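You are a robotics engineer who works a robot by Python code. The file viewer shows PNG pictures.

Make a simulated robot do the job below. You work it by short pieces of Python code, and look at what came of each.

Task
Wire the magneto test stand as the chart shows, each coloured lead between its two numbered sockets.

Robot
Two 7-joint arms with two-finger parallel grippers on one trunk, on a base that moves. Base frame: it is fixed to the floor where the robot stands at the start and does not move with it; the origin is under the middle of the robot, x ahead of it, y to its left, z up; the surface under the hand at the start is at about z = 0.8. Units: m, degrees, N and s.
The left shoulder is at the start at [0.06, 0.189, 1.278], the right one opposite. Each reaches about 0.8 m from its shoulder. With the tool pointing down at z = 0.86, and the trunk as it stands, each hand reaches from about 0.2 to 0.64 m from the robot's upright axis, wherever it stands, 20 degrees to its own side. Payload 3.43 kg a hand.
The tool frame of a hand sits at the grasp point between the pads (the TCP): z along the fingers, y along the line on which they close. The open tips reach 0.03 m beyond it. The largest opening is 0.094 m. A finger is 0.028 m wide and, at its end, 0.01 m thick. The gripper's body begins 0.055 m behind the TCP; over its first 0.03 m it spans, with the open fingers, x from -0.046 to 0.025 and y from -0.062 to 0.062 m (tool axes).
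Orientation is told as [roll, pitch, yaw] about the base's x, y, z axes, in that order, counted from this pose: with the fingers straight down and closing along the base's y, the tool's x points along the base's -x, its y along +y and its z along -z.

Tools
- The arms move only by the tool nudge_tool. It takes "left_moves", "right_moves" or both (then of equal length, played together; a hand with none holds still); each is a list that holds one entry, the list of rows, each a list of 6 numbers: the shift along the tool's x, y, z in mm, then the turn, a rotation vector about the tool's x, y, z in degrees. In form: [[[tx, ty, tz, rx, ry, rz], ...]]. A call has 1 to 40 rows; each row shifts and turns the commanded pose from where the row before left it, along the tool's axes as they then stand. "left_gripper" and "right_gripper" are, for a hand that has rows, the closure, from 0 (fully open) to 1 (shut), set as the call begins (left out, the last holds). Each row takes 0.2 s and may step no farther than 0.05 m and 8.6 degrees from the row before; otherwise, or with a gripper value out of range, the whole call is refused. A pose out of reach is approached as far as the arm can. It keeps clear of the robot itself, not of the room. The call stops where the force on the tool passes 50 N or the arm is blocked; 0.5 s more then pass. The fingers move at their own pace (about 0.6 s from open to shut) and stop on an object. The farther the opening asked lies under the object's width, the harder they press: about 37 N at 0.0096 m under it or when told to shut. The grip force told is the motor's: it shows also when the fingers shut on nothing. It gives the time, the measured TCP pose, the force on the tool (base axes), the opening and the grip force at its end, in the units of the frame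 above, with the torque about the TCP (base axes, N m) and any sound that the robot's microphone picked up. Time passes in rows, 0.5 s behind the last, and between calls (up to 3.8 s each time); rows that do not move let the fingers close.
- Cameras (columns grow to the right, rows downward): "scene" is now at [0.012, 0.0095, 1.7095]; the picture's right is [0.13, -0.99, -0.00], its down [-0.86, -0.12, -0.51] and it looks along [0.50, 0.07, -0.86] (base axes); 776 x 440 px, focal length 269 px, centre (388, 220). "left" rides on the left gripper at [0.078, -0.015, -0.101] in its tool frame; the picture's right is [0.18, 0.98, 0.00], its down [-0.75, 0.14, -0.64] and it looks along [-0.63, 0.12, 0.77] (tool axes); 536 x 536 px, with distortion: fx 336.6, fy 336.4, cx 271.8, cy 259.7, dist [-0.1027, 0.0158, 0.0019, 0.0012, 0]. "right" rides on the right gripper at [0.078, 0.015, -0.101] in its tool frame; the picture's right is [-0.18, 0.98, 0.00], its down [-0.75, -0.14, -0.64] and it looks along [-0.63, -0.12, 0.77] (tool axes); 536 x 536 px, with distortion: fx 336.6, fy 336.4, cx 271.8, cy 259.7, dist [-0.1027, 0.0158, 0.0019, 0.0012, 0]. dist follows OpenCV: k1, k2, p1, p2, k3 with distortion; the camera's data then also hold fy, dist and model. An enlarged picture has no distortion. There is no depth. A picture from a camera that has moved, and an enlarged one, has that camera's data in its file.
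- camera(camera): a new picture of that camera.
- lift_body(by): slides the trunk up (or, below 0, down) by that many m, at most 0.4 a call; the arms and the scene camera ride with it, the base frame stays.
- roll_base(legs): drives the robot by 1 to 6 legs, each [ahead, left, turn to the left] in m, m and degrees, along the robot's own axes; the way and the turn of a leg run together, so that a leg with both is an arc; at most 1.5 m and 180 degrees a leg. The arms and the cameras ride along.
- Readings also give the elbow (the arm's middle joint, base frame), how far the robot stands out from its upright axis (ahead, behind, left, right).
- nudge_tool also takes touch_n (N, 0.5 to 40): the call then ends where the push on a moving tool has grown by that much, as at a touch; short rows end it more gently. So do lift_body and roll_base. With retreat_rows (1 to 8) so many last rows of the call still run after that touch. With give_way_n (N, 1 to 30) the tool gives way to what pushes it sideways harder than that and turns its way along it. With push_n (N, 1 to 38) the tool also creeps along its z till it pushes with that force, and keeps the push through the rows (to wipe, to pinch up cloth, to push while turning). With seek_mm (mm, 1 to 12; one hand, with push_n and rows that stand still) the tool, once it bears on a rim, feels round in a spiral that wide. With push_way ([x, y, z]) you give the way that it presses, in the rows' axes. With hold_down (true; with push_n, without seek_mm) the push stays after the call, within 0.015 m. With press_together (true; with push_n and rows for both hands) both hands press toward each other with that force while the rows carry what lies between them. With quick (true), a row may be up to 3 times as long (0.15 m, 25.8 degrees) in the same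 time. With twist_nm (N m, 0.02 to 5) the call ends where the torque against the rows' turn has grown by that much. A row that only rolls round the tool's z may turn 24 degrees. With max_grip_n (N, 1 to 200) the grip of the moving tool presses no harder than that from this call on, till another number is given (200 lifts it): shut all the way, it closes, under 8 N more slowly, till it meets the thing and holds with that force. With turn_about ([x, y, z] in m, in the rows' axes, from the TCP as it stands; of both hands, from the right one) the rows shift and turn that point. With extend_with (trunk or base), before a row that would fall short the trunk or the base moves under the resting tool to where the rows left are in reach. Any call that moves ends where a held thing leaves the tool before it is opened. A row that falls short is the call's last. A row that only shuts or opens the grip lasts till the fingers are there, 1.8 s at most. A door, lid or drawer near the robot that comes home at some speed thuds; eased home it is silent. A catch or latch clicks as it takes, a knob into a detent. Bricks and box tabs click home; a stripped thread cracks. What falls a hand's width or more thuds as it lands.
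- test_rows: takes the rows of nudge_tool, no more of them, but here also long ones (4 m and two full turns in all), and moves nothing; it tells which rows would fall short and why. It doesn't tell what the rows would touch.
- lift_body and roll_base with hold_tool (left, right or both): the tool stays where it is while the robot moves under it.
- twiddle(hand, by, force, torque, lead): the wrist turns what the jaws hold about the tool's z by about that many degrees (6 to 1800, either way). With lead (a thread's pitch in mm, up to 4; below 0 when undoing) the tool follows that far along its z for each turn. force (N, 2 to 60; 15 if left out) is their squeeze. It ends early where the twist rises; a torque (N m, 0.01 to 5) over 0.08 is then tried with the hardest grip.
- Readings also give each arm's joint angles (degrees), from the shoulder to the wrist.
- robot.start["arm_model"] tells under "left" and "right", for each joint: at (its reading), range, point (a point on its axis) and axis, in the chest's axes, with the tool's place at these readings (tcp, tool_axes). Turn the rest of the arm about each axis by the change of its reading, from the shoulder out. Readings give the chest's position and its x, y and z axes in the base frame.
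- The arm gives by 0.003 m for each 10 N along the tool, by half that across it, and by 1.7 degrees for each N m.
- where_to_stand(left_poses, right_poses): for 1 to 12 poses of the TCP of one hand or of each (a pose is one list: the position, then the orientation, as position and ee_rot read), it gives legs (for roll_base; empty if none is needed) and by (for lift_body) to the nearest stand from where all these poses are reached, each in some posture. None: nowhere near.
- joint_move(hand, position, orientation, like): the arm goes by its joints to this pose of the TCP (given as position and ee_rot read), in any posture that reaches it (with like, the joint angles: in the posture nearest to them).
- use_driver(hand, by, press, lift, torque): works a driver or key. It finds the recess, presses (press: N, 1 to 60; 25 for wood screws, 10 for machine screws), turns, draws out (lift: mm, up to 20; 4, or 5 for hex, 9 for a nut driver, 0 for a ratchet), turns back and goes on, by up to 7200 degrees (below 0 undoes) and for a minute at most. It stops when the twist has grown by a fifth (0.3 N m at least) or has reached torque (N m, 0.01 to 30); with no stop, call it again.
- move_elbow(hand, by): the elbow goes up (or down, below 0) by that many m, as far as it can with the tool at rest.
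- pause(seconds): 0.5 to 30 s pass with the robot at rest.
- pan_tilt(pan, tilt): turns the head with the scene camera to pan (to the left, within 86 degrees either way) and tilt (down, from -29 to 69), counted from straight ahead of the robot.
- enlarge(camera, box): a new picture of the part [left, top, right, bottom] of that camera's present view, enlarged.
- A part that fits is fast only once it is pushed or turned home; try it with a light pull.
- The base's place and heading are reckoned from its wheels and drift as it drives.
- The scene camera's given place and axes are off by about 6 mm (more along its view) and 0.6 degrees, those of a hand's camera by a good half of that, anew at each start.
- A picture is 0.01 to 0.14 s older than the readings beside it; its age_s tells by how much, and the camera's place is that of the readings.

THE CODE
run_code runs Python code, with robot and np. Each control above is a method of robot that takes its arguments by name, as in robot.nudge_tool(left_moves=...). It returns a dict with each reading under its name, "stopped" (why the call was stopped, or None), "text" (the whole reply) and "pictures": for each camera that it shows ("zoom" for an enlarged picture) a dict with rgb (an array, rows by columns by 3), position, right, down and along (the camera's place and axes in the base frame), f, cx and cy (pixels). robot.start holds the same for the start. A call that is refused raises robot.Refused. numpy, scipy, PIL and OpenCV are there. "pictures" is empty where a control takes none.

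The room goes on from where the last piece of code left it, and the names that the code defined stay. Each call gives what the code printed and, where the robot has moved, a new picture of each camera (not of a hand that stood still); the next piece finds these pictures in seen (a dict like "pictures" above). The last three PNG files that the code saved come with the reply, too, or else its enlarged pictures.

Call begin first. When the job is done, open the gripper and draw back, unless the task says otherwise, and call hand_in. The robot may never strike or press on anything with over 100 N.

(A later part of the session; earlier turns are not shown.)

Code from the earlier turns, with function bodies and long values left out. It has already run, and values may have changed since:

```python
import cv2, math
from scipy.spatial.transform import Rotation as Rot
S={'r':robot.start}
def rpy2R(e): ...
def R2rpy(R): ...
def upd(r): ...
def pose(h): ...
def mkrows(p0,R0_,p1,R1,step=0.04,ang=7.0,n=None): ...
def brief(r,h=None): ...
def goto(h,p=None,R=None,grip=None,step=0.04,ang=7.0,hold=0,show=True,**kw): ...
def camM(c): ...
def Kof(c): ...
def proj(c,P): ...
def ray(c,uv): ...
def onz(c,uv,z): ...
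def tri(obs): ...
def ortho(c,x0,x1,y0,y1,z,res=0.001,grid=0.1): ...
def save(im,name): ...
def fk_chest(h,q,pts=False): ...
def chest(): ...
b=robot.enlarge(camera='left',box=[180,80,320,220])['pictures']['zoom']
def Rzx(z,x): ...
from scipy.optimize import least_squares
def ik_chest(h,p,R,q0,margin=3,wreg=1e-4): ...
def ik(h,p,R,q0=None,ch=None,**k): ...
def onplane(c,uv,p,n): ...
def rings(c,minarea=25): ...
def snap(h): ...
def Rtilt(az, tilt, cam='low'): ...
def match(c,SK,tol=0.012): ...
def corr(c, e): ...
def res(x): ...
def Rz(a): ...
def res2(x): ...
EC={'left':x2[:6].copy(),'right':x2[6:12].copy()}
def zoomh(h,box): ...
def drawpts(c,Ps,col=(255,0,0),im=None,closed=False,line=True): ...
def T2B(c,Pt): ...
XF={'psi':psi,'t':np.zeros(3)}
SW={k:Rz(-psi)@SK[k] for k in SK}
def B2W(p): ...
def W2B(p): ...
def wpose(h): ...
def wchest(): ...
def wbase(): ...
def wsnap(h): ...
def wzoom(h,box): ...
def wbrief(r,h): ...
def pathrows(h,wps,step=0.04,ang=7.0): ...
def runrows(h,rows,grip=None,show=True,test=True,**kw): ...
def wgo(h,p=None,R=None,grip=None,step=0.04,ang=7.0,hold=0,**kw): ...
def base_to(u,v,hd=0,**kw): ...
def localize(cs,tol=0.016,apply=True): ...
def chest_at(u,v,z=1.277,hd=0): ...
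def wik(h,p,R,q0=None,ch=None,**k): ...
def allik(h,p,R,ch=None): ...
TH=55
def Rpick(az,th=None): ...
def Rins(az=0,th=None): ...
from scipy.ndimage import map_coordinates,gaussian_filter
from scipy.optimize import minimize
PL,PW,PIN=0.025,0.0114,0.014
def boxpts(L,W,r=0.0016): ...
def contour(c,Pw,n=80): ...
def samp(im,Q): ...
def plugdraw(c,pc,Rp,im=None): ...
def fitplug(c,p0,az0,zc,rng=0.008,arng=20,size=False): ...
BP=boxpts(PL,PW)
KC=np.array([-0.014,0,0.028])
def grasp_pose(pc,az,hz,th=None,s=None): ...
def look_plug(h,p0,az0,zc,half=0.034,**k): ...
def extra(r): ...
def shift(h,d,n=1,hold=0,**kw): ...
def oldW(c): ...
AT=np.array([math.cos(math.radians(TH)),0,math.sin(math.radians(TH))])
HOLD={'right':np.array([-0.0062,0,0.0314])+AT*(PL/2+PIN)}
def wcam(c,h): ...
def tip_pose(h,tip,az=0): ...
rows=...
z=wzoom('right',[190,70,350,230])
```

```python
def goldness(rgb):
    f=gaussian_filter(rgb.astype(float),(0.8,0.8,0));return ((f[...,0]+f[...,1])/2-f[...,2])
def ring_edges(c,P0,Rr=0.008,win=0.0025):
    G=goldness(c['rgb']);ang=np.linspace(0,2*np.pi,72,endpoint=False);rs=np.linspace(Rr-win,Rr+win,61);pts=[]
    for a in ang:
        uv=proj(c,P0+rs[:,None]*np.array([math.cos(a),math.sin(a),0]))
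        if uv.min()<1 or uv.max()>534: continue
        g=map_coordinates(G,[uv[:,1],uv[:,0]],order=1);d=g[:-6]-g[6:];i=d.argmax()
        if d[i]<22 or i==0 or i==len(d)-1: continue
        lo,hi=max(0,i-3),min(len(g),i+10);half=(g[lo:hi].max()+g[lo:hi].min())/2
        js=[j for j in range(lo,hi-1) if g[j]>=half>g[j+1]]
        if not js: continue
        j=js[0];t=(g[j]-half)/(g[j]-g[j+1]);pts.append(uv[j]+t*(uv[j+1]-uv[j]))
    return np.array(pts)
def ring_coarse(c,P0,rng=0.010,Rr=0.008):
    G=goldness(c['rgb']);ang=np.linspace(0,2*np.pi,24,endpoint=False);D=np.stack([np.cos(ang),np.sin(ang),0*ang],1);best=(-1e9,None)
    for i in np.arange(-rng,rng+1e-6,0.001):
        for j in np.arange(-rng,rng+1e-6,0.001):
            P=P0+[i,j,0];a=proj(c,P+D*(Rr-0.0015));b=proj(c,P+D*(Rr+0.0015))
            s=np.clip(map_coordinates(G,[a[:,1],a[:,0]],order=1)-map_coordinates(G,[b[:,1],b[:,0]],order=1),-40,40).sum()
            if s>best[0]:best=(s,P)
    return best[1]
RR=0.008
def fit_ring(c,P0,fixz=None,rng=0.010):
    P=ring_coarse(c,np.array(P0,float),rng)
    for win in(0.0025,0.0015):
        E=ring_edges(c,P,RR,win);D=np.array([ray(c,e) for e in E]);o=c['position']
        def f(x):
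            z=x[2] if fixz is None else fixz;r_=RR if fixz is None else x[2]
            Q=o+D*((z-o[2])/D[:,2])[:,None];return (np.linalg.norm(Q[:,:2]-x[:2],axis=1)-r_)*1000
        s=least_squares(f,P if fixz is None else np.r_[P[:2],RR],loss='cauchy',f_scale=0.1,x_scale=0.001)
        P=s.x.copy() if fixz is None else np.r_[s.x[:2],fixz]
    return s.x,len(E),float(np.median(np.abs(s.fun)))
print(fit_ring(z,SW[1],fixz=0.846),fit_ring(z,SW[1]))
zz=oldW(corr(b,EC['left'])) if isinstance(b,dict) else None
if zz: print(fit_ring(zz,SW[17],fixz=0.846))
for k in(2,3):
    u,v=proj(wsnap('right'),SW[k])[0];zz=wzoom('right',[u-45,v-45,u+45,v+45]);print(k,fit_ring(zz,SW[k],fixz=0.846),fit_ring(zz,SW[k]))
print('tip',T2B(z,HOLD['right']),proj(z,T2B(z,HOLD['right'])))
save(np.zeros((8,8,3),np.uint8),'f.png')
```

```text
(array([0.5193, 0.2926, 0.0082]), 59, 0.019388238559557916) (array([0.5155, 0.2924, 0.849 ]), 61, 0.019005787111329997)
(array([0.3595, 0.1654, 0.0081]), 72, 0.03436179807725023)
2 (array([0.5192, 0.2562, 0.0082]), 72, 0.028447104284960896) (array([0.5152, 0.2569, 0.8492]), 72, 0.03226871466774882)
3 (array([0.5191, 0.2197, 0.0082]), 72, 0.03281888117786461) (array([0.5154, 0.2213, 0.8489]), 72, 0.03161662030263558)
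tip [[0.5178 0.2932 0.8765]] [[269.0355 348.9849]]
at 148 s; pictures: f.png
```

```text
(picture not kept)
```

```python
RR=0.0081
def sock_err(h,k,show=True):
    c=wsnap(h);u,v=proj(c,SW[k])[0];ut,vt=proj(c,T2B(c,HOLD[h]))[0]
    s=max(45,abs(v-vt)/2+22);cu,cv_=(u+ut)/2,(v+vt)/2
    z=wzoom(h,[cu-s,cv_-s,cu+s,cv_+s])
    P,n,e=fit_ring(z,SW[k]);tip=T2B(z,HOLD[h])[0]
    print('socket',k,((P-SW[k])*1000).round(1),'n',n,'e',round(e,3),'| socket-tip',((P-tip)*1000).round(1))
    ang=np.linspace(0,2*np.pi,40)
    im=drawpts(z,P+RR*np.stack([np.cos(ang),np.sin(ang),0*ang],1),(255,0,0))
    im=drawpts(z,[tip,tip-z['tool'][1]@AT*PIN],(0,255,0),im)
    return P-tip,im,n,e
d,im1,n,e=sock_err('right',1)
r=shift('right',d+[0,0,0.004],n=4,hold=3)
d,im2,n,e=sock_err('right',1)
save(np.hstack([im1,im2]),'f.png')
```

```text
socket 1 [-0.5  0.5  1.8] n 72 e 0.033 | socket-tip [ -0.8  -0.7 -28.7]
right [495.9 286.9 899.4] [  0. -35.  10.] F [-0.8  1.2  0. ] w 0.0108 gf 37.3 J [ -46   56   44   57 -108   21  140] | stop: None
socket 1 [-0.1  0.6 -0.2] n 69 e 0.038 | socket-tip [-1.6 -0.4 -4.1]
at 149 s; pictures: scene, right, f.png
```

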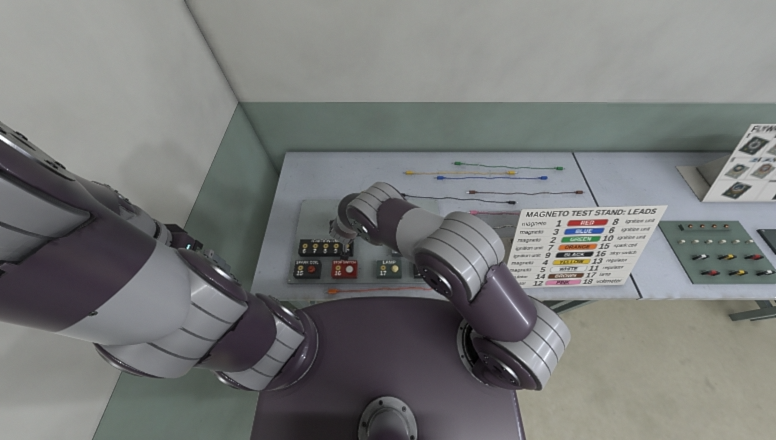

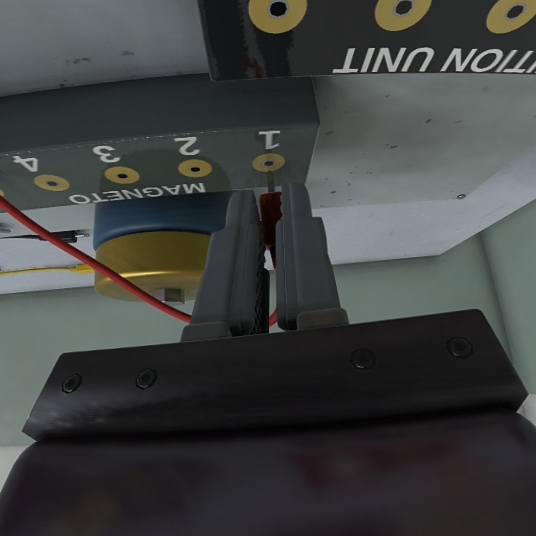

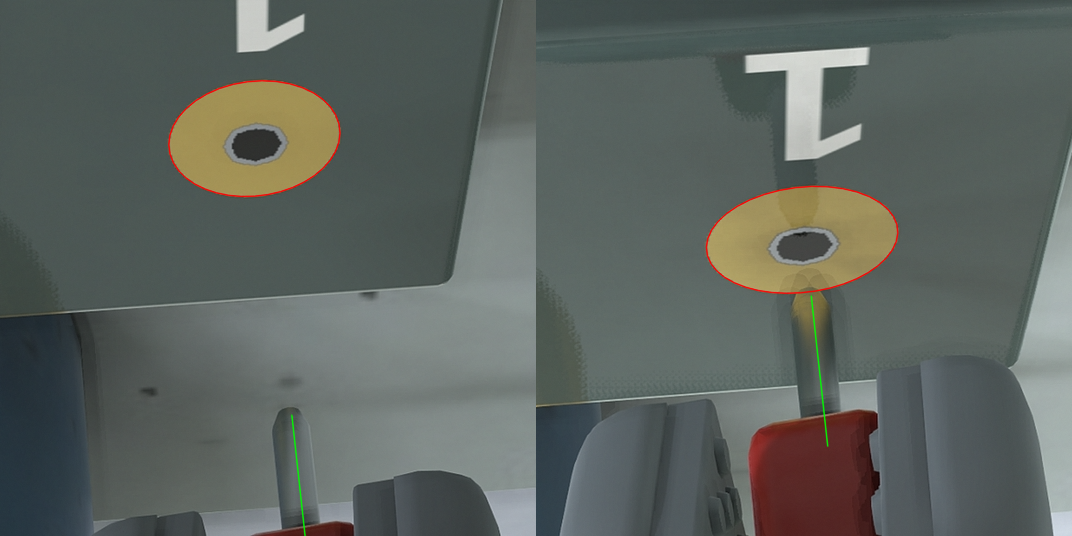

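```python
r=shift('right',[-0.0017,-0.0004,-0.001],n=1,hold=3)
d,im1,n,e=sock_err('right',1)
r=shift('right',[d[0],d[1],0],n=1,hold=2)
r=shift('right',[0,0,-0.009],n=9,touch_n=5)
d,im2,n,e=sock_err('right',1)
save(np.hstack([im1,im2]),'f.png')
```

```text
right [493.3 285.7 898.9] [  0. -35.  10.] F [-0.3 -0.   0.9] w 0.0108 gf 37.0 J [ -46   56   44   57 -108   21  141] | stop: None
socket 1 [0.  0.6 1.9] n 66 e 0.032 | socket-tip [ 0.9  0.6 -3.3]
right [492.9 285.9 899.6] [  0. -35.  10.] F [-0.3  0.5 -0.3] w 0.0108 gf 36.9 J [ -46   56   44   57 -108   21  140] | stop: None
right [493.  288.  891.3] [ -0.1 -34.9  10. ] F [-0.6 -0.   0.3] w 0.0108 gf 37.2 J [ -46   58   44   56 -108   21  140] | stop: stopped in row 9 (right hand): the force on the tool changed by as much as was asked; the commanded pose now lies on the row's line, as far along as the tool got
socket 1 [ 0.2 -0.9  1. ] n 56 e 0.037 | socket-tip [ 0.6 -0.3  3.9]
at 153 s; pictures: scene, right, f.png
```

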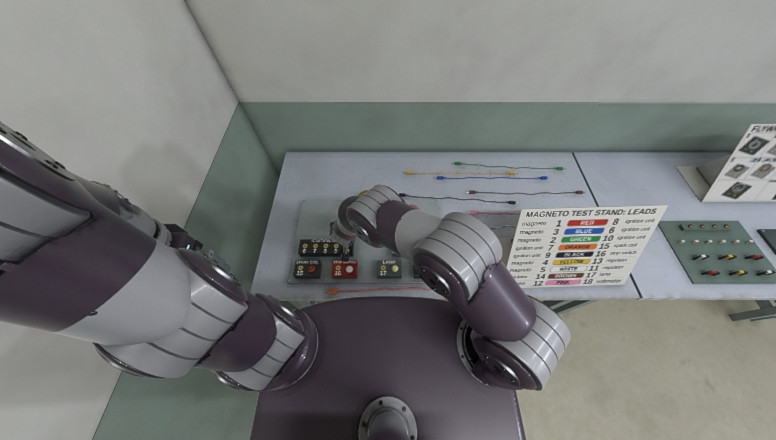

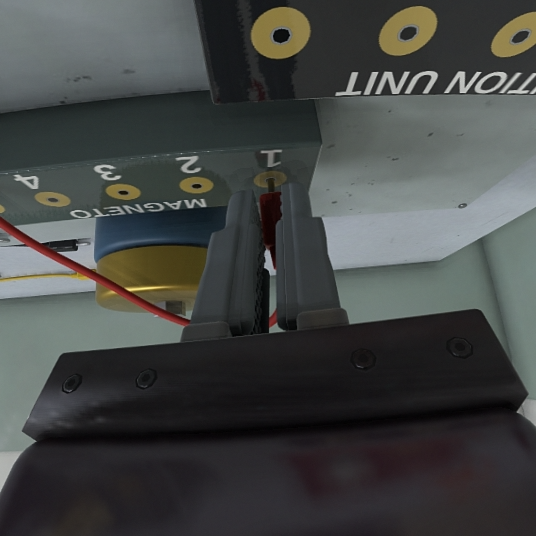

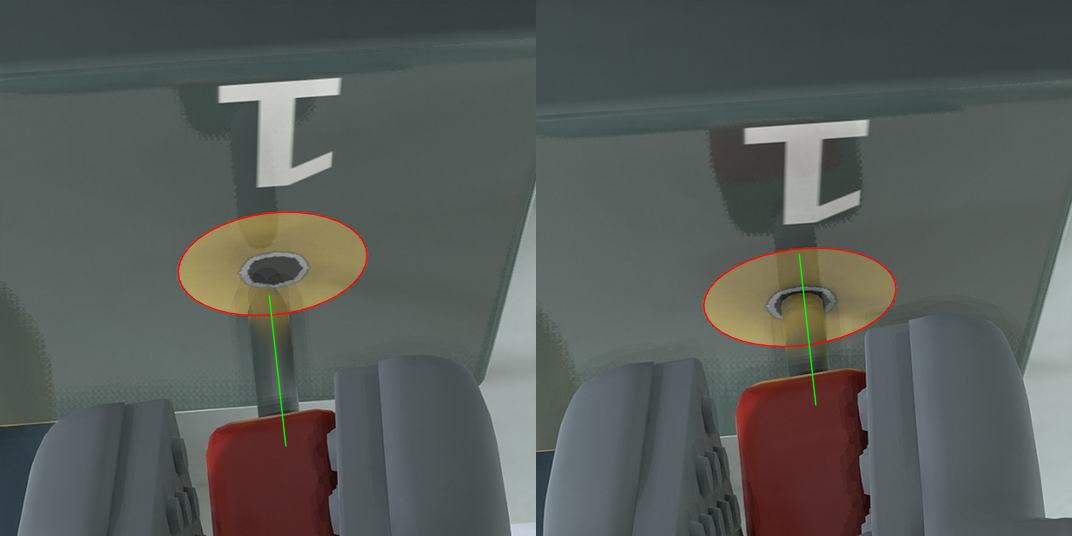

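```python
for i in range(4):
    r=shift('right',[0,0,-0.003],n=3,hold=0,touch_n=20)
    print(r['right_ft_torque'])
    if r['stopped']:break
d,im2,n,e=sock_err('right',1)
save(im2,'f.png')
```

```text
right [493.6 287.4 889.2] [ -0.1 -35.2  10.1] F [-0.1 -0.2  2.8] w 0.0108 gf 36.6 J [ -47   58   44   55 -108   21  141] | stop: None
[0.05, -0.08, -0.01]
right [493.1 287.1 888.5] [ -0.2 -35.3  10. ] F [ 0.5 -2.6  4.8] w 0.0108 gf 36.8 J [ -47   59   44   55 -108   22  140] | stop: None
[-0.06, -0.16, -0.05]
right [493.7 287.6 885.5] [ -0.2 -35.7   9.9] F [-0.4 -2.8  9.5] w 0.0108 gf 37.4 J [ -47   59   44   54 -108   22  141] | stop: None
[-0.03, -0.24, -0.05]
right [494.5 287.1 883.3] [ -0.4 -35.5  10.1] F [ 0.4 -4.2  7.6] w 0.0108 gf 37.1 J [ -47   60   44   54 -108   22  141] | stop: None heard: snap
[-0.08, -0.19, -0.1]
socket 1 [ 8.1 -0.3 -2.7] n 18 e 0.035 | socket-tip [ 9.7 -0.2  7.2]
at 157 s; pictures: scene, right, f.png
```

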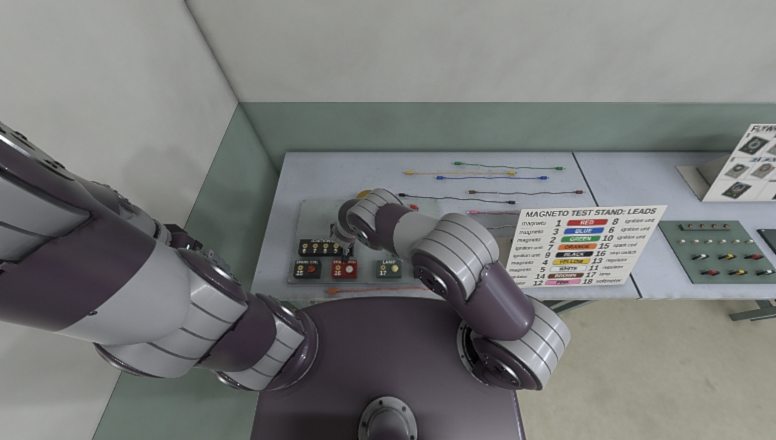

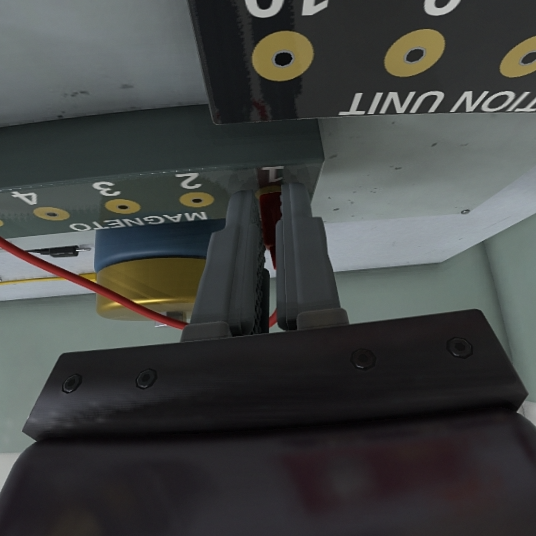

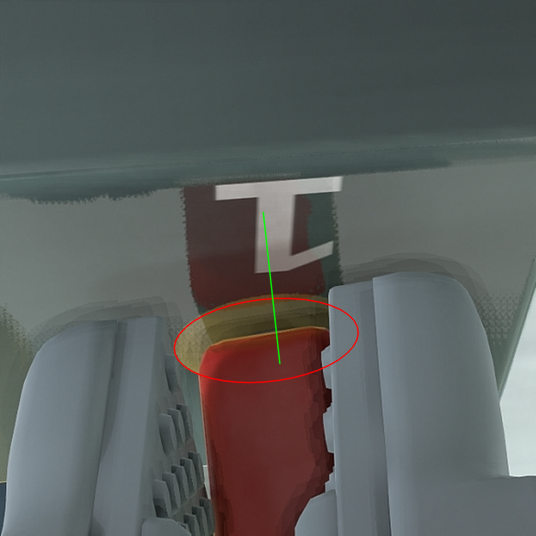

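```python
def zoomtip(h):
    c=wsnap(h);u,v=proj(c,T2B(c,HOLD[h]-AT*PIN))[0];return wzoom(h,[u-45,v-45,u+45,v+45])['rgb']
r=shift('right',[0,0,-0.002],n=2,hold=2);im1=zoomtip('right')
r=shift('right',[0,0,-0.002],n=2,hold=2);im2=zoomtip('right')
save(np.hstack([im1,im2]),'f.png')
```

```text
right [492.4 287.7 882. ] [ -0.4 -35.5   9.9] F [ 0.5 -5.9  9.3] w 0.0108 gf 37.0 J [ -47   60   44   54 -107   22  140] | stop: None
right [492.3 287.5 881.9] [ -0.2 -35.8  10. ] F [-0.4 -4.1 12.7] w 0.0108 gf 36.7 J [ -47   60   44   53 -108   22  141] | stop: None
at 159 s; pictures: scene, f.png
```

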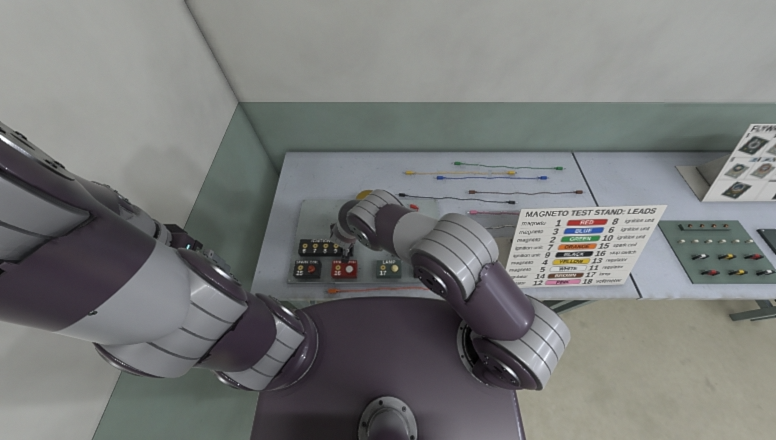

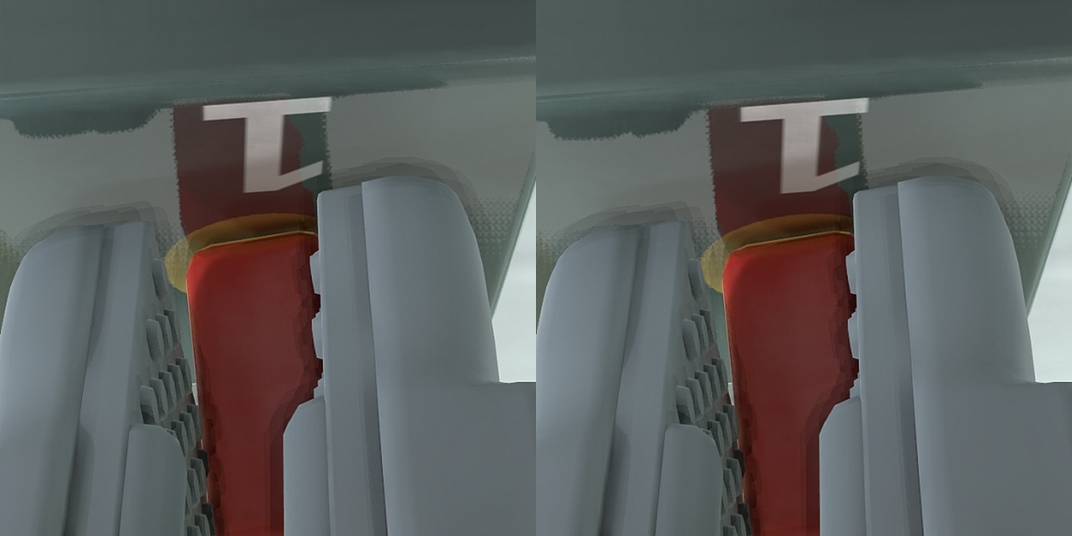

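```python
def wF(r,h): return Rz(-XF['psi'])@np.array(r.get(h+'_mean force',r[h+'_ft_force']))
r=shift('right',[0,-0.001,0.006],n=3,hold=3);print(wF(r,'right'))
r=shift('right',[0,0,0.003],n=2,hold=3);print(wF(r,'right'));im1=zoomtip('right')
r=shift('right',[0,0,-0.002],n=1,hold=3);print(wF(r,'right'))
r=shift('right',[0,0,0],n=1,hold=3,grip=0.75);im2=zoomtip('right')
R=wpose('right')[1]
r=shift('right',-R[:,2]*0.06,n=6,hold=1)
save(np.hstack([im1,im2]),'f.png')
```

```text
right [492.8 287.3 882.2] [  0.  -35.2  10. ] F [ 0.9 -1.1 -0.1] w 0.0108 gf 37.3 J [ -46   59   44   54 -108   21  141] | stop: None
[1.2595 0.1331 0.55  ]
right [494.3 287.3 882.7] [  0.1 -34.9  10. ] F [ 2.5  0.6 -5.6] w 0.0108 gf 36.8 J [ -46   59   45   54 -108   21  141] | stop: None
[ 3.411   0.8003 -5.54  ]
right [494.1 287.2 882.6] [  0.  -35.1  10.1] F [3.  0.7 0. ] w 0.0108 gf 36.8 J [ -47   59   45   53 -108   21  141] | stop: None
[ 2.5829 -0.1451 -0.45  ]
right [493.3 286.7 881.6] [ -0.1 -34.8  10. ] F [ 0.1 -0.2  0.5] w 0.0238 gf 0.1 J [ -47   59   44   54 -108   21  140] | stop: None
right [458.5 281.6 931.6] [  0.  -34.9  10.1] F [-0.9 -0.1 -0.3] w 0.0238 gf 0.0 J [ -50   43   53   63 -108   23  144] | stop: None
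at 165 s; pictures: scene, right, f.png
```

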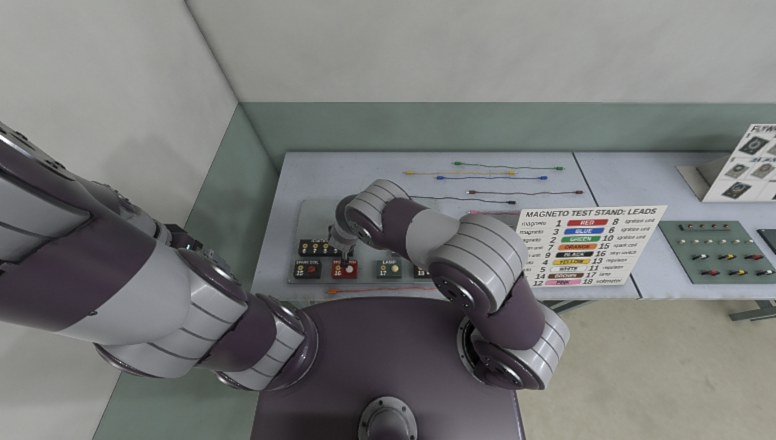

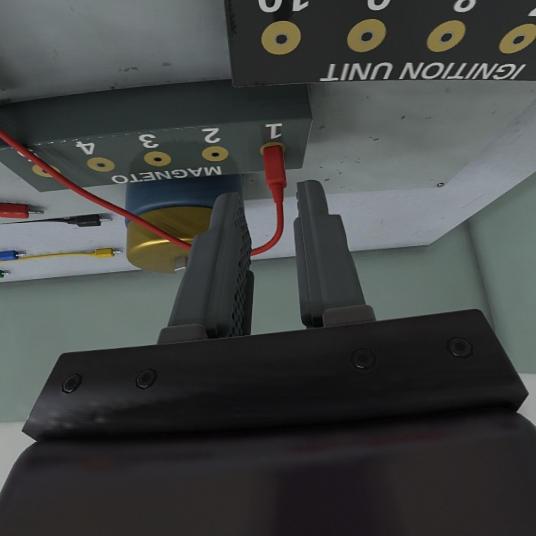

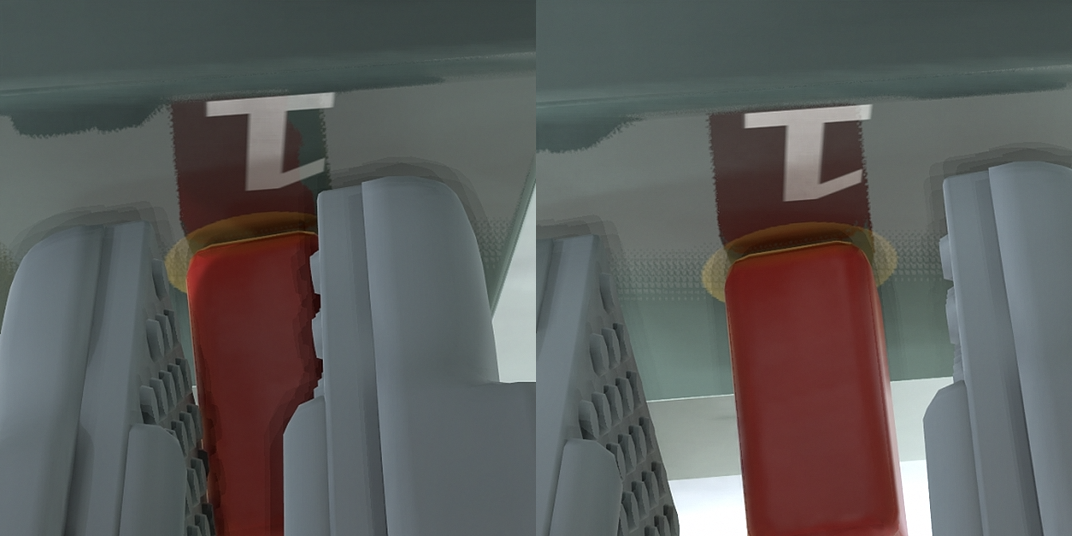

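```python
r=runrows('right',pathrows('right',[([0.43,0.27,1.0],Rins(10)),([0.42,0.15,1.08],Rtilt(0,10)),([0.42,0.0,1.12],Rtilt(0,0))]))
cr=wsnap('right')
r=runrows('right',pathrows('right',[([0.34,-0.2,1.2],Rtilt(0,0))]))
z=wzoom('scene',[270,160,510,300])
```

```text
right [ 422.8    1.4 1120.1] [-0.  -0.3  0.1] F [-0.7  0.5  0.4] w 0.0238 gf 0.1 J [ -7  30  -7 128   0  28   6] | stop: None
right [ 339.3 -200.3 1202.5] [-0.   0.3 -0.4] F [-0.7 -0.8 -1.2] w 0.0238 gf 0.0 J [ 33  15  -9 132   0  42 -32] | stop: None
at 170 s; pictures: scene, right, 264_zoom.png
```

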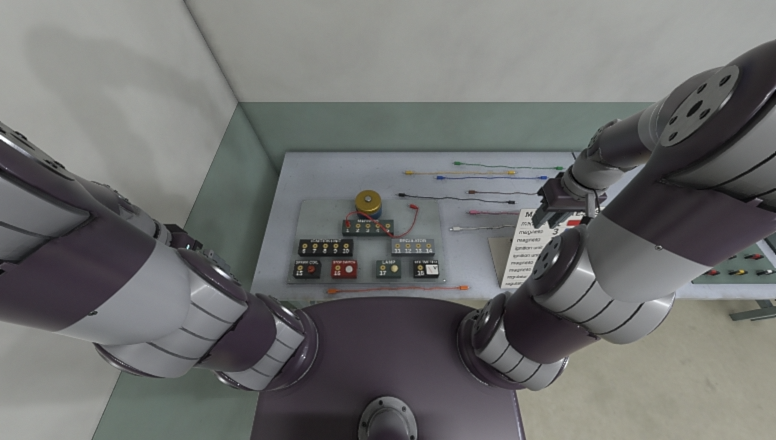

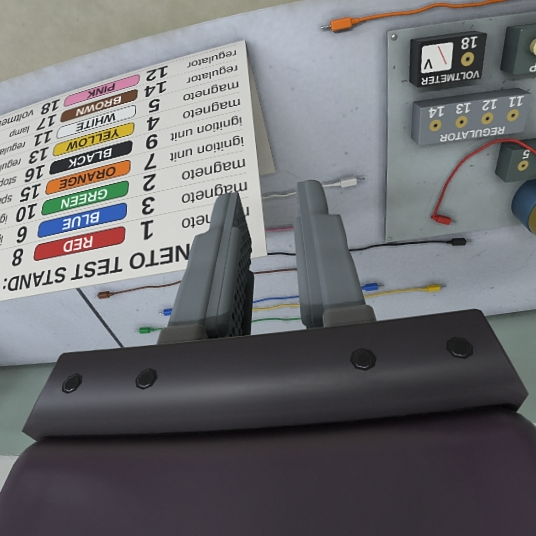

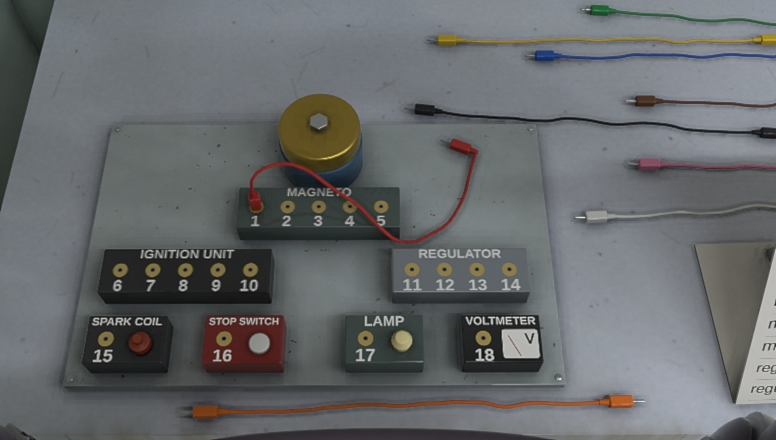

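```python
zs=z
print('free plug',onz(zs,(459,146),0.814),onz(zs,(443,140),0.814),onz(cr,(445,220),0.814))
def boxd(P,lo,hi): return np.linalg.norm(np.maximum(np.maximum(lo-P,P-hi),0),axis=1)
BLK={'mag':([0.488,0.126,0.7],[0.547,0.314,0.846]),'ign':([0.408,0.271,0.7],[0.467,0.459,0.846]),'reg':([0.408,-0.016,0.7],[0.467,0.136,0.846]),
 'b15':([0.328,0.375,0.7],[0.387,0.465,0.846]),'b16':([0.328,0.25,0.7],[0.387,0.34,0.846]),'b17':([0.328,0.10,0.7],[0.387,0.19,0.846]),'b18':([0.328,-0.025,0.7],[0.387,0.065,0.846]),
 'k15':([0.345,0.39,0.7],[0.37,0.415,0.875]),'k16':([0.345,0.264,0.7],[0.37,0.29,0.856]),'k17':([0.345,0.115,0.7],[0.37,0.14,0.87]),
 'plate':([0.32,-0.052,0.7],[0.661,0.498,0.808]),'table':([0.27,-2,0.7],[0.93,0.605,0.80]),'wallB':([0.935,-2,0],[2,2,3]),'wallL':([-2,0.69,0],[2,2,3]),'foot':([0.30,-0.65,0.7],[0.495,-0.225,0.805])}
CH=np.array([[0.305+0.147*t,v,0.80+0.26*t] for t in np.linspace(0,1,21) for v in np.linspace(-0.65,-0.225,30)])
from scipy.spatial import cKDTree
CHT=cKDTree(CH);DONE={1:'red'}
def hand_pts(h,p,R,w=0.024):
    sg=1 if h=='right' else -1;L=[]
    for x_ in(-0.014,0.014):
        for y_ in(-1,1):
            L+=[[x_,y_*(w/2+0.010),z_,0] for z_ in(0.028,0.014)]+[[x_,y_*(w/2+0.013),z_,0] for z_ in(0,-0.025,-0.05)]
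    L+=[[x_,y_,z_,0] for x_ in(-0.046,-0.01,0.025) for y_ in np.linspace(-0.062,0.062,7) for z_ in(-0.055,-0.085,-0.115)]
    L+=[[0.088,sg*0.016,-0.113,0.026],[0.05,sg*0.01,-0.13,0.012]]
    L=np.array(L);return np.c_[L[:,:3]@R.T+p,L[:,3]]
def arm_pts(h,q,ch):
    p,R,P,A=fk_chest(h,q,True);c,C=ch;P=P@C.T+c;p=C@p+c;R=C@R;L=[]
    for a,b_,r_ in[(P[1],P[2],0.065),(P[2],P[3],0.065),(P[3],P[4],0.055),(P[4],P[5],0.045),(P[5],p-R[:,2]*0.13,0.043)]:
        L+=[np.r_[a+(b_-a)*t,r_] for t in np.linspace(0,1,5)]
    return np.array(L),p,R
def clear_pts(Q,skip=()):
    P=Q[:,:3];r_=Q[:,3];D={k:(boxd(P,np.array(lo),np.array(hi))-r_).min() for k,(lo,hi) in BLK.items() if k not in skip}
    D['chart']=(CHT.query(P)[0]-r_).min()
    D['drum']=(np.hypot(np.maximum(np.hypot(P[:,0]-0.603,P[:,1]-0.22)-0.046,0),np.maximum(P[:,2]-0.897,0))-r_).min()
    for k in DONE: D['p%d'%k]=(boxd(P,SW[k]-[0.007,0.007,0],SW[k]+[0.007,0.007,0.036])-r_).min()
    return D
def simrows(h,rows,w=0.024,q=None,ch=None,start=None,other=True,show=True):
    ch=ch or wchest();q=np.array(S['r'][h+'_joint angles'] if q is None else q,float);p,R=start or wpose(h);mn={};emax=0;Qs=[]
    o='left' if h=='right' else 'right';A,po,Ro=arm_pts(o,S['r'][o+'_joint angles'],ch);O=np.vstack([A,hand_pts(o,po,Ro,S['r'][o+'_width'])])
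    for row in rows:
        p=p+R@np.array(row[:3])/1000;R=R@Rot.from_rotvec(np.radians(row[3:])).as_matrix()
        q,e=wik(h,p,R,q,ch,margin=1);emax=max(emax,e);Qs.append(q)
        Q=np.vstack([arm_pts(h,q,ch)[0],hand_pts(h,p,R,w)]);D=clear_pts(Q)
        if other: D['arm']=(np.linalg.norm(Q[:,None,:3]-O[None,:,:3],axis=2)-Q[:,3:4]-O[None,:,3]).min()
        for k,v in D.items(): mn[k]=min(mn.get(k,9),v)
    Qs=np.array(Qs)
    if show: print('sim',h,'err',round(emax*1000,1),'q',q.round().astype(int),'wrist rng',Qs[:,4:].min(0).round().astype(int),Qs[:,4:].max(0).round().astype(int),{k:int(v*1000) for k,v in sorted(mn.items(),key=lambda a:a[1])[:5]})
    return q,(p,R),mn,emax
p,R=grasp_pose([0.62,0.045],68,0.809)
rows=pathrows('right',[([0.42,-0.02,1.15],Rtilt(-40,0)),([0.56,0.0,1.05],Rpick(68,10)),(p+[0,0,0.06],R),(p,R)])
simrows('right',rows);print(robot.test_rows(right_moves=[rows])['text'])
```

```text
free plug [0.6175 0.0524 0.814 ] [0.6265 0.0722 0.814 ] [0.6504 0.2204 0.814 ]
sim right err 3.1 q [ 11 109 -12  54  80  54  36] wrist rng [  0  31 -19] [82 54 99] {'plate': 1, 'table': 9, 'reg': 57, 'chart': 69, 'mag': 85}
every row is in reach
at 170 s; pictures: scene
```

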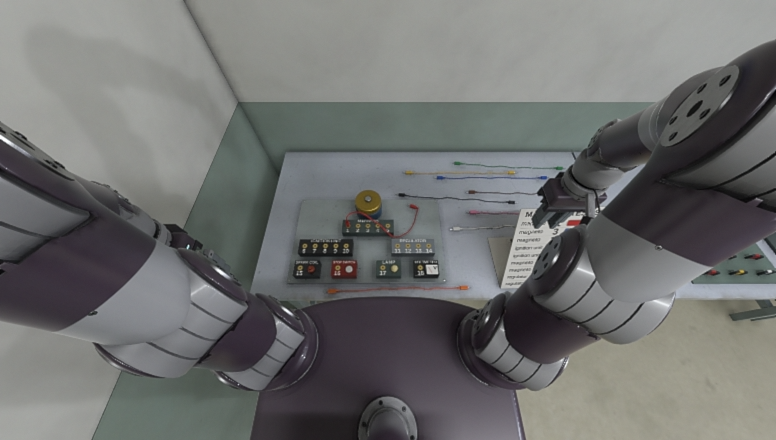

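```python
r=base_to(0.08,0.09,0)
localize([wsnap('left'),wsnap('right')])
p,R=grasp_pose([0.6175,0.052],66,0.809)
rows=pathrows('right',[([0.45,-0.05,1.15],Rtilt(-40,0)),([0.56,0.0,1.05],Rpick(66,10)),(p+[0,0,0.045],R)])
simrows('right',rows+mkrows(p+[0,0,0.045],R,p,R))
r=runrows('right',rows+[[0]*6]*2,grip=0.55)
pc,az,im=look_plug('right',[0.6175,0.052],66,0.814,rng=0.01,arng=20,size=True) if False else look_plug('right',[0.6175,0.052],66,0.814,rng=0.01,arng=20)
save(im,'f.png')
```

```text
base [0.079 0.092 0.037] None
localize n 12 shift [-2.5 -0.4] rot 0.17 res 2.19
sim right err 0.0 q [  3  89  16  63 101  51  16] wrist rng [  0  20 -18] [102  52 104] {'plate': 1, 'table': 9, 'reg': 48, 'chart': 78, 'mag': 78}
right [606.8  31.1 883.2] [  -0.1   55.1 -114. ] F [-0.4 -0.5  0.1] w 0.0428 gf 0.0 J [  4  75  25  68 101  52  15] | stop: None
plug [620.5  47.4] 66.4 score 46.2
at 177 s; pictures: scene, right, left, f.png
```

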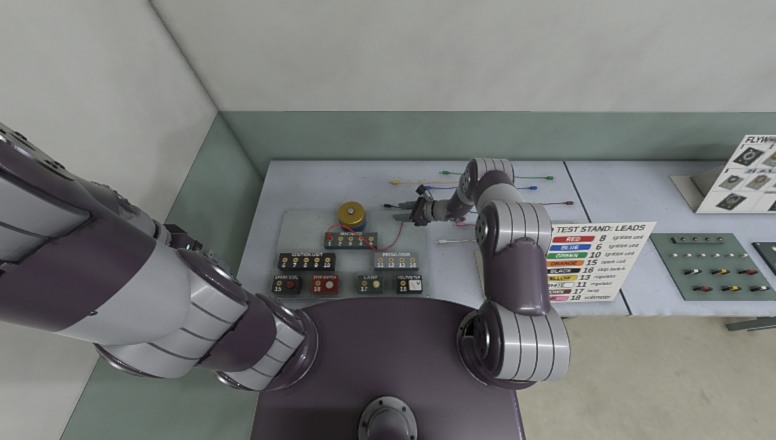

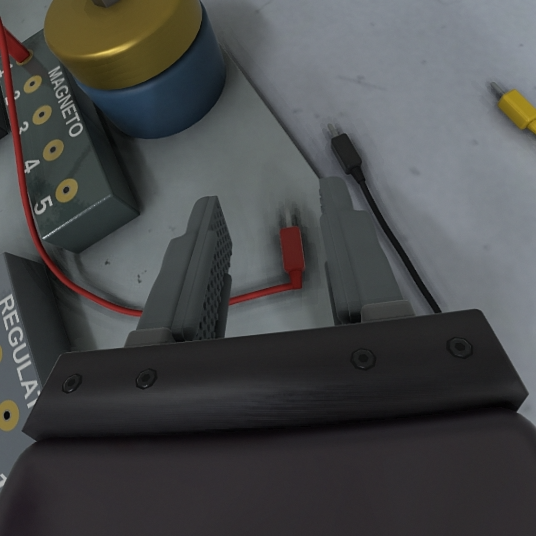

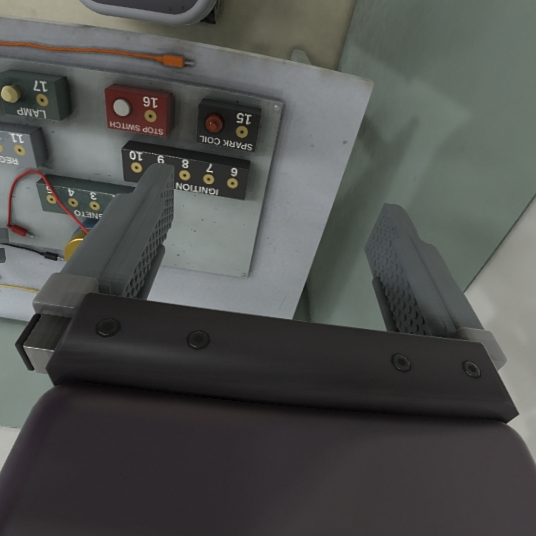

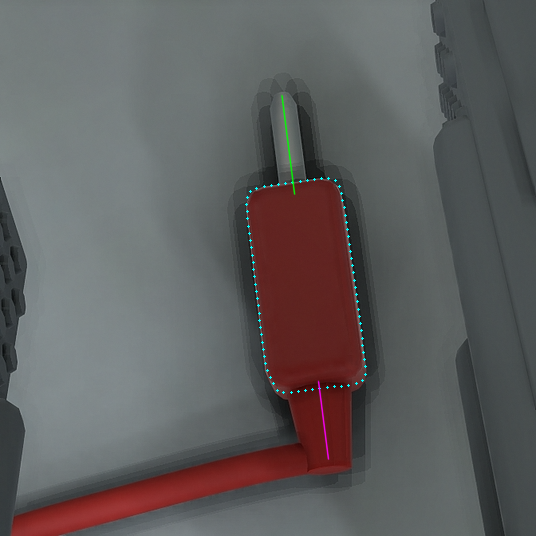

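```python
def rel_to(h,c,p1,R1,**kw):
    # move by the difference between the tool pose of picture c and the target (robust to reading noise)
    p0,R0_=c['tool'];hold=kw.pop('hold',2);step=kw.pop('step',0.01)
    return runrows(h,mkrows(p0,R0_,p1,R1,step,3)+[[0]*6]*hold,**kw)
def look_plug(h,p0,az0,zc,half=0.034,ztool=None,ptool=None,**k):
    c=wsnap(h);P=np.r_[p0[:2],zc];u,v=proj(c,P)[0];s=max(45,half*c['f']/np.linalg.norm(P-c['position']))
    z=wzoom(h,[max(0,u-s),max(0,v-s),min(536,u+s),min(536,v+s)])
    if ztool is not None: zc=T2B(z,KC)[0][2]+ztool
    x_,sc=fitplug(z,p0,az0,zc,**k);pc=np.r_[x_[:2],zc];p,R=z['tool']
    print(' plug',(pc*1000).round(1),round(x_[2],1),'score',round(sc,1),'in tool',(R.T@(pc-p)*1000).round(1),'daz',round((x_[2]-math.degrees(math.atan2(R[1,2],R[0,2]))+180)%360-180,1))
    S['z']=z;S['score']=sc
    return pc,x_[2],plugdraw(z,pc,Rz(math.radians(x_[2])))
def descend_grip(h,pc,az,zs,op=0.75,th=None):
    p,R=grasp_pose(pc,az,zs+0.030,th);rel_to(h,S['z'],p,R,grip=op,show=False,hold=1)
    shift(h,[0,0,-0.016],n=2,hold=2,show=False,touch_n=4)
    pc,az,im0=look_plug(h,pc,az,zs+0.006,rng=0.004,arng=5)
    p,R=grasp_pose(pc,az,zs+0.007,th);rel_to(h,S['z'],p,R,show=False,hold=1,step=0.004,touch_n=4)
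    r=shift(h,[0,0,-0.013],n=13,touch_n=2.5,show=False)
    p,R=wpose(h);print(' touch corner z',round((p+R@KC)[2]*1000,1))
    if not r['stopped']: raise Exception('no touch')
    shift(h,[0,0,0.0012],hold=2,show=False)
    pc,az,im1=look_plug(h,pc,az,zs+0.006,rng=0.004,arng=5,ztool=0.005)
    return pc,az,im1
def close_lift(h,pc,az,th=None,lift=0.03):
    p,R=S['z']['tool'];ct=R.T@(pc-p);ct[1]=0;t=math.radians(TH if th is None else th);HOLD[h]=ct+np.array([math.cos(t),0,math.sin(t)])*(PL/2+PIN+0.0005)
    shift(h,[0,0,0],hold=3,grip=1.0,show=False)
    r=shift(h,[0,0,lift],n=3,hold=2)
    return held_view(h)
def held_view(h):
    c=wsnap(h);u,v=proj(c,T2B(c,HOLD[h]-AT*PIN))[0];z=wzoom(h,[u-45,v-45,u+45,v+45]);tip=T2B(z,HOLD[h])[0];R=z['tool'][1]
    return plugdraw(z,tip-R@AT*(PL/2+PIN),R@np.stack([AT,[0,1,0],np.cross(AT,[0,1,0])],1))
def runrows(h,rows,grip=None,show=True,test=True,**kw):
    while rows:
        a={h+'_moves':[rows[:40]]}; rows=rows[40:]
        if test:
            tx=robot.test_rows(**a)['text']
            if 'every row' not in tx: raise Exception(tx)
        if grip is not None:a[h+'_gripper']=grip
        r=upd(robot.nudge_tool(**a,**kw))
        if r['stopped']:break
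    if show or r['stopped'] or extra(r): wbrief(r,h)
    return r
def wbrief(r,h):
    p,R=wpose(h);st=r['stopped']
    if st and 'as much as was asked' in st: st='touch '+st.split('(')[0][11:]
    print(h,(p*1000).round(1),R2rpy(R).round(1),'F',wF(r,h).round(1),'w',r[h+'_width'],'J',np.round(r[h+'_joint angles']).astype(int),'|',st or '',*extra(r))
S['z']=wsnap('right')
pc,az,im1=descend_grip('right',pc,az,0.808)
save(im1,'f.png')
```

```text
plug [619.8  50.3 814. ] 66.4 score 55.4 in tool [-18.5  -0.7  38.6] daz -0.5
right [610.4  30.1 840.4] [   0.4   55.1 -113.6] F [-0.2 -0.6  0. ] w 0.0238 J [  4  85  22  60 100  52  16] | touch row 3 
 touch corner z 812.9
 plug [620.8  46.3 817.3] 66.7 score 44.1 in tool [-6.   0.3 30.7] daz 0.8
at 183 s; pictures: scene, right, f.png
```

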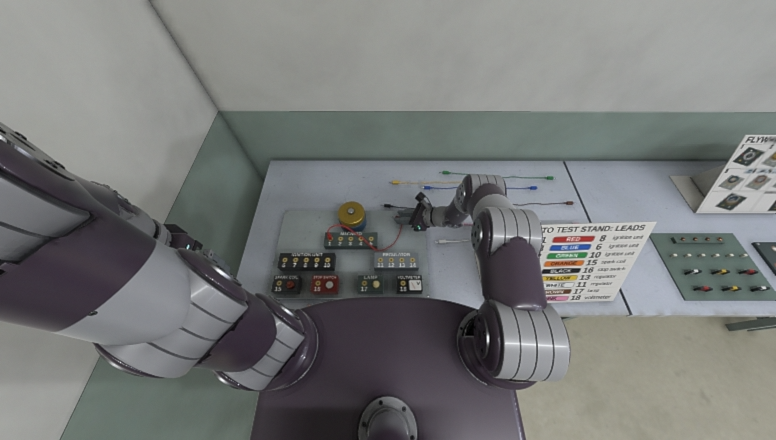

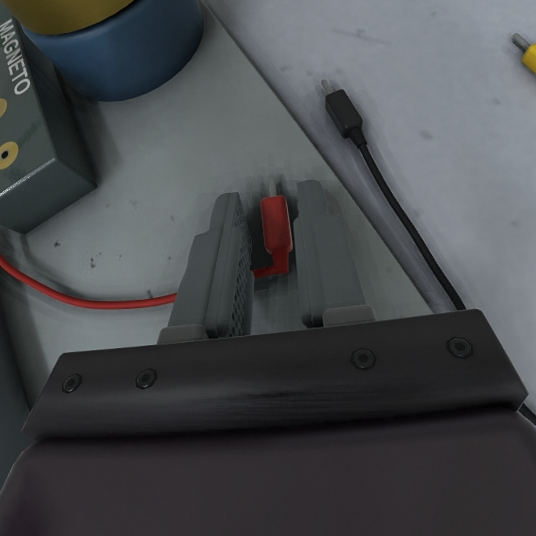

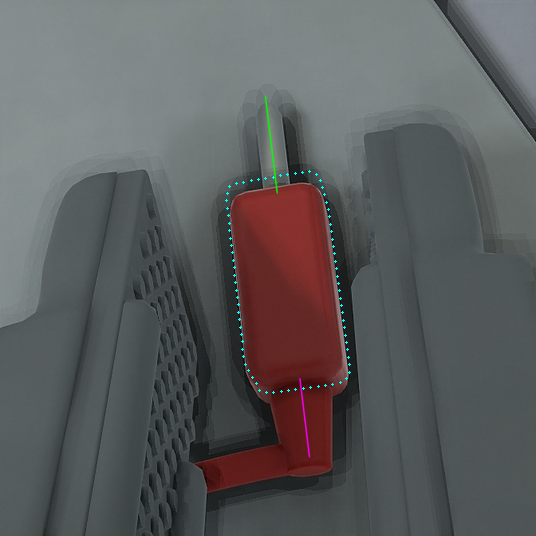

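```python
BLK['plate']=([0.32,-0.052,0.7],[0.661,0.498,0.812]);ZP=0.812
_fit0=fitplug
def fitplug(c,p0,az0,zc,rng=0.008,arng=20):
    x,sc0=_fit0(c,p0,az0,zc,rng,arng)
    ppm=c['f']/np.linalg.norm(np.r_[p0[:2],zc]-c['position'])*0.001
    lab=cv2.cvtColor(np.ascontiguousarray(c['rgb']),cv2.COLOR_RGB2LAB).astype(float);lab=gaussian_filter(lab,(0.12*ppm,0.12*ppm,0))
    G=np.array([[i,j,0.006] for i in np.linspace(-0.008,0.008,5) for j in(-0.002,0,0.002)])@Rz(math.radians(x[2])).T+[x[0],x[1],zc]
    col=np.median(samp(lab,proj(c,G)),0);chroma=np.hypot(col[1]-128,col[2]-128)
    wt=np.array([0.15 if chroma>9 else 1.0,1,1]);D=np.linalg.norm((lab-col)*wt,axis=2)
    def score(y):
        Q,N=contour(c,BP@Rz(math.radians(x[2]+3*y[2])).T+[x[0]+y[0]*0.001,x[1]+y[1]*0.001,zc]);s=0
        for d in(0.25,0.6):
            a=Q+N*d*ppm;b_=Q-N*d*ppm
            s+=np.mean(np.clip(map_coordinates(D,[a[:,1],a[:,0]],order=1,mode='nearest')-map_coordinates(D,[b_[:,1],b_[:,0]],order=1,mode='nearest'),-5,30))
        return -s
    if chroma<=9: return x,sc0
    s=minimize(score,np.zeros(3),method='Nelder-Mead',options=dict(initial_simplex=np.vstack([np.zeros(3),np.eye(3)*0.8]),xatol=0.02,fatol=0.02))
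    return x+s.x*[0.001,0.001,3],-s.fun
pc,az,im1=look_plug('right',pc,az,0.818,rng=0.002,arng=5,ztool=0.005)
im2=close_lift('right',pc,az)
save(np.hstack([im1,im2]),'f.png')
```

```text
plug [620.2  45.  817.3] 66.9 score 33.9 in tool [-6.8  0.4 29.5] daz 1.0
right [609.7  29.7 872.9] [   0.2   55.1 -113.6] F [-0.1 -0.1  0.2] w 0.0109 J [  4  78  24  65 101  52  15] |
at 185 s; pictures: scene, right, f.png
```

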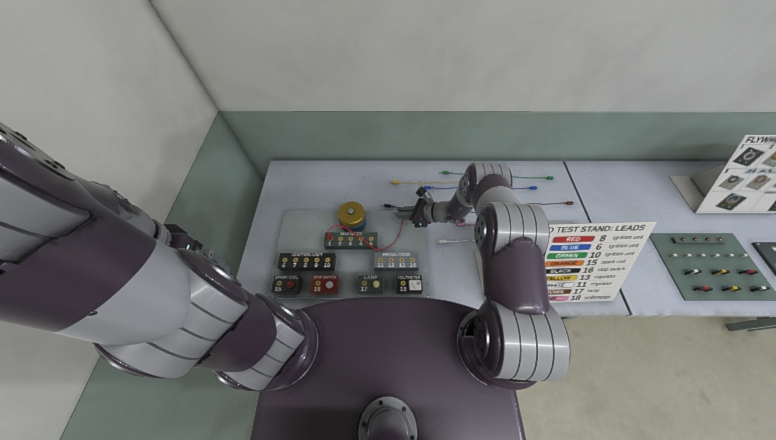

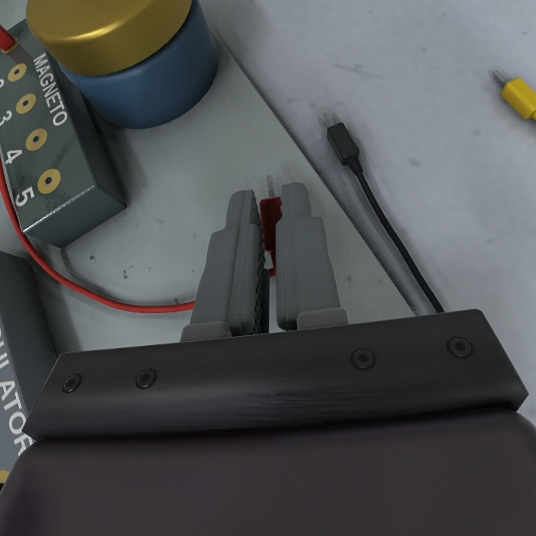

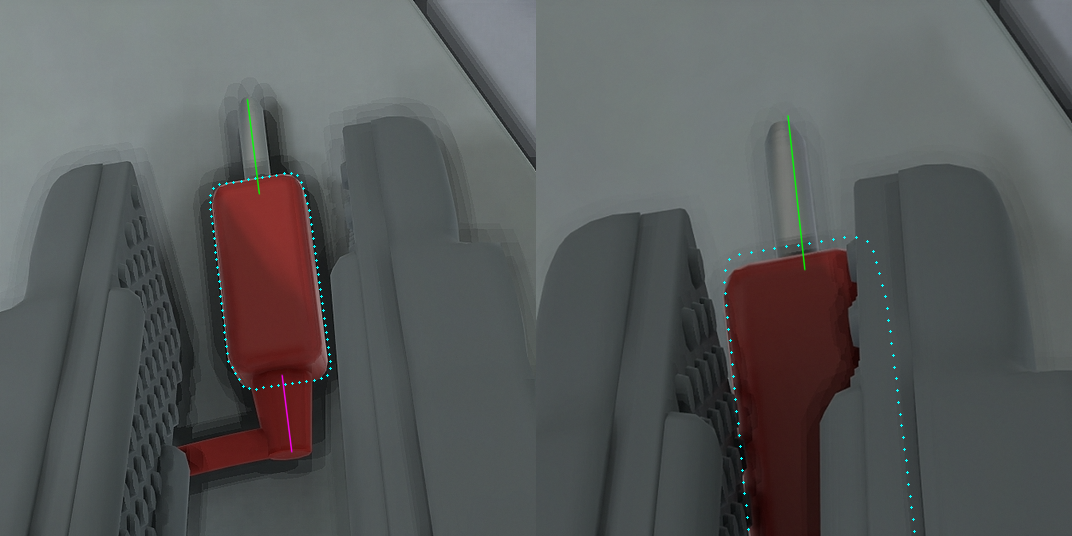

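```python
HOLD['right']=HOLD['right']+[0,-0.0005,0]-AT*0.0004
rows=pathrows('right',[([0.60,0.05,0.96],Rpick(66,40)),([0.58,0.08,1.06],Rpick(66,0)),([0.56,0.10,1.10],Rtilt(-45,15)),([0.55,0.12,1.13],Rins(0))],step=0.03,ang=6)
simrows('right',rows)
r=runrows('right',rows)
r=base_to(0.09,0.18,0)
localize([wsnap('left')])
rows=pathrows('right',[([0.53,0.30,1.17],Rins(10)),([0.58,0.43,1.10],Rins(15)),([0.58,0.44,0.95],Rins(15))],step=0.02,ang=6)
simrows('right',rows);print(robot.test_rows(right_moves=[rows])['text'])
```

```text
sim right err 0.0 q [-37  30   8 114 -93  20 125] wrist rng [-93  20  17] [101  46 136] {'plate': 61, 'table': 73, 'reg': 77, 'mag': 86, 'drum': 97}
right [ 549.6  119.8 1129.1] [ -0.2 -34.9   0.1] F [0.  0.  0.8] w 0.0109 J [-37  28  10 113 -92  20 124] | 
base [0.094 0.177 0.263] None
localize n 7 shift [ 0.8 -4.5] rot -0.31 res 0.3
sim right err 0.0 q [-52  80  -1  62 -63  23  94] wrist rng [-87  20  77] [-48  27 118] {'arm': 101, 'plate': 107, 'k15': 112, 'table': 119, 'ign': 120}
every row is in reach
at 195 s; pictures: scene, right, left
```

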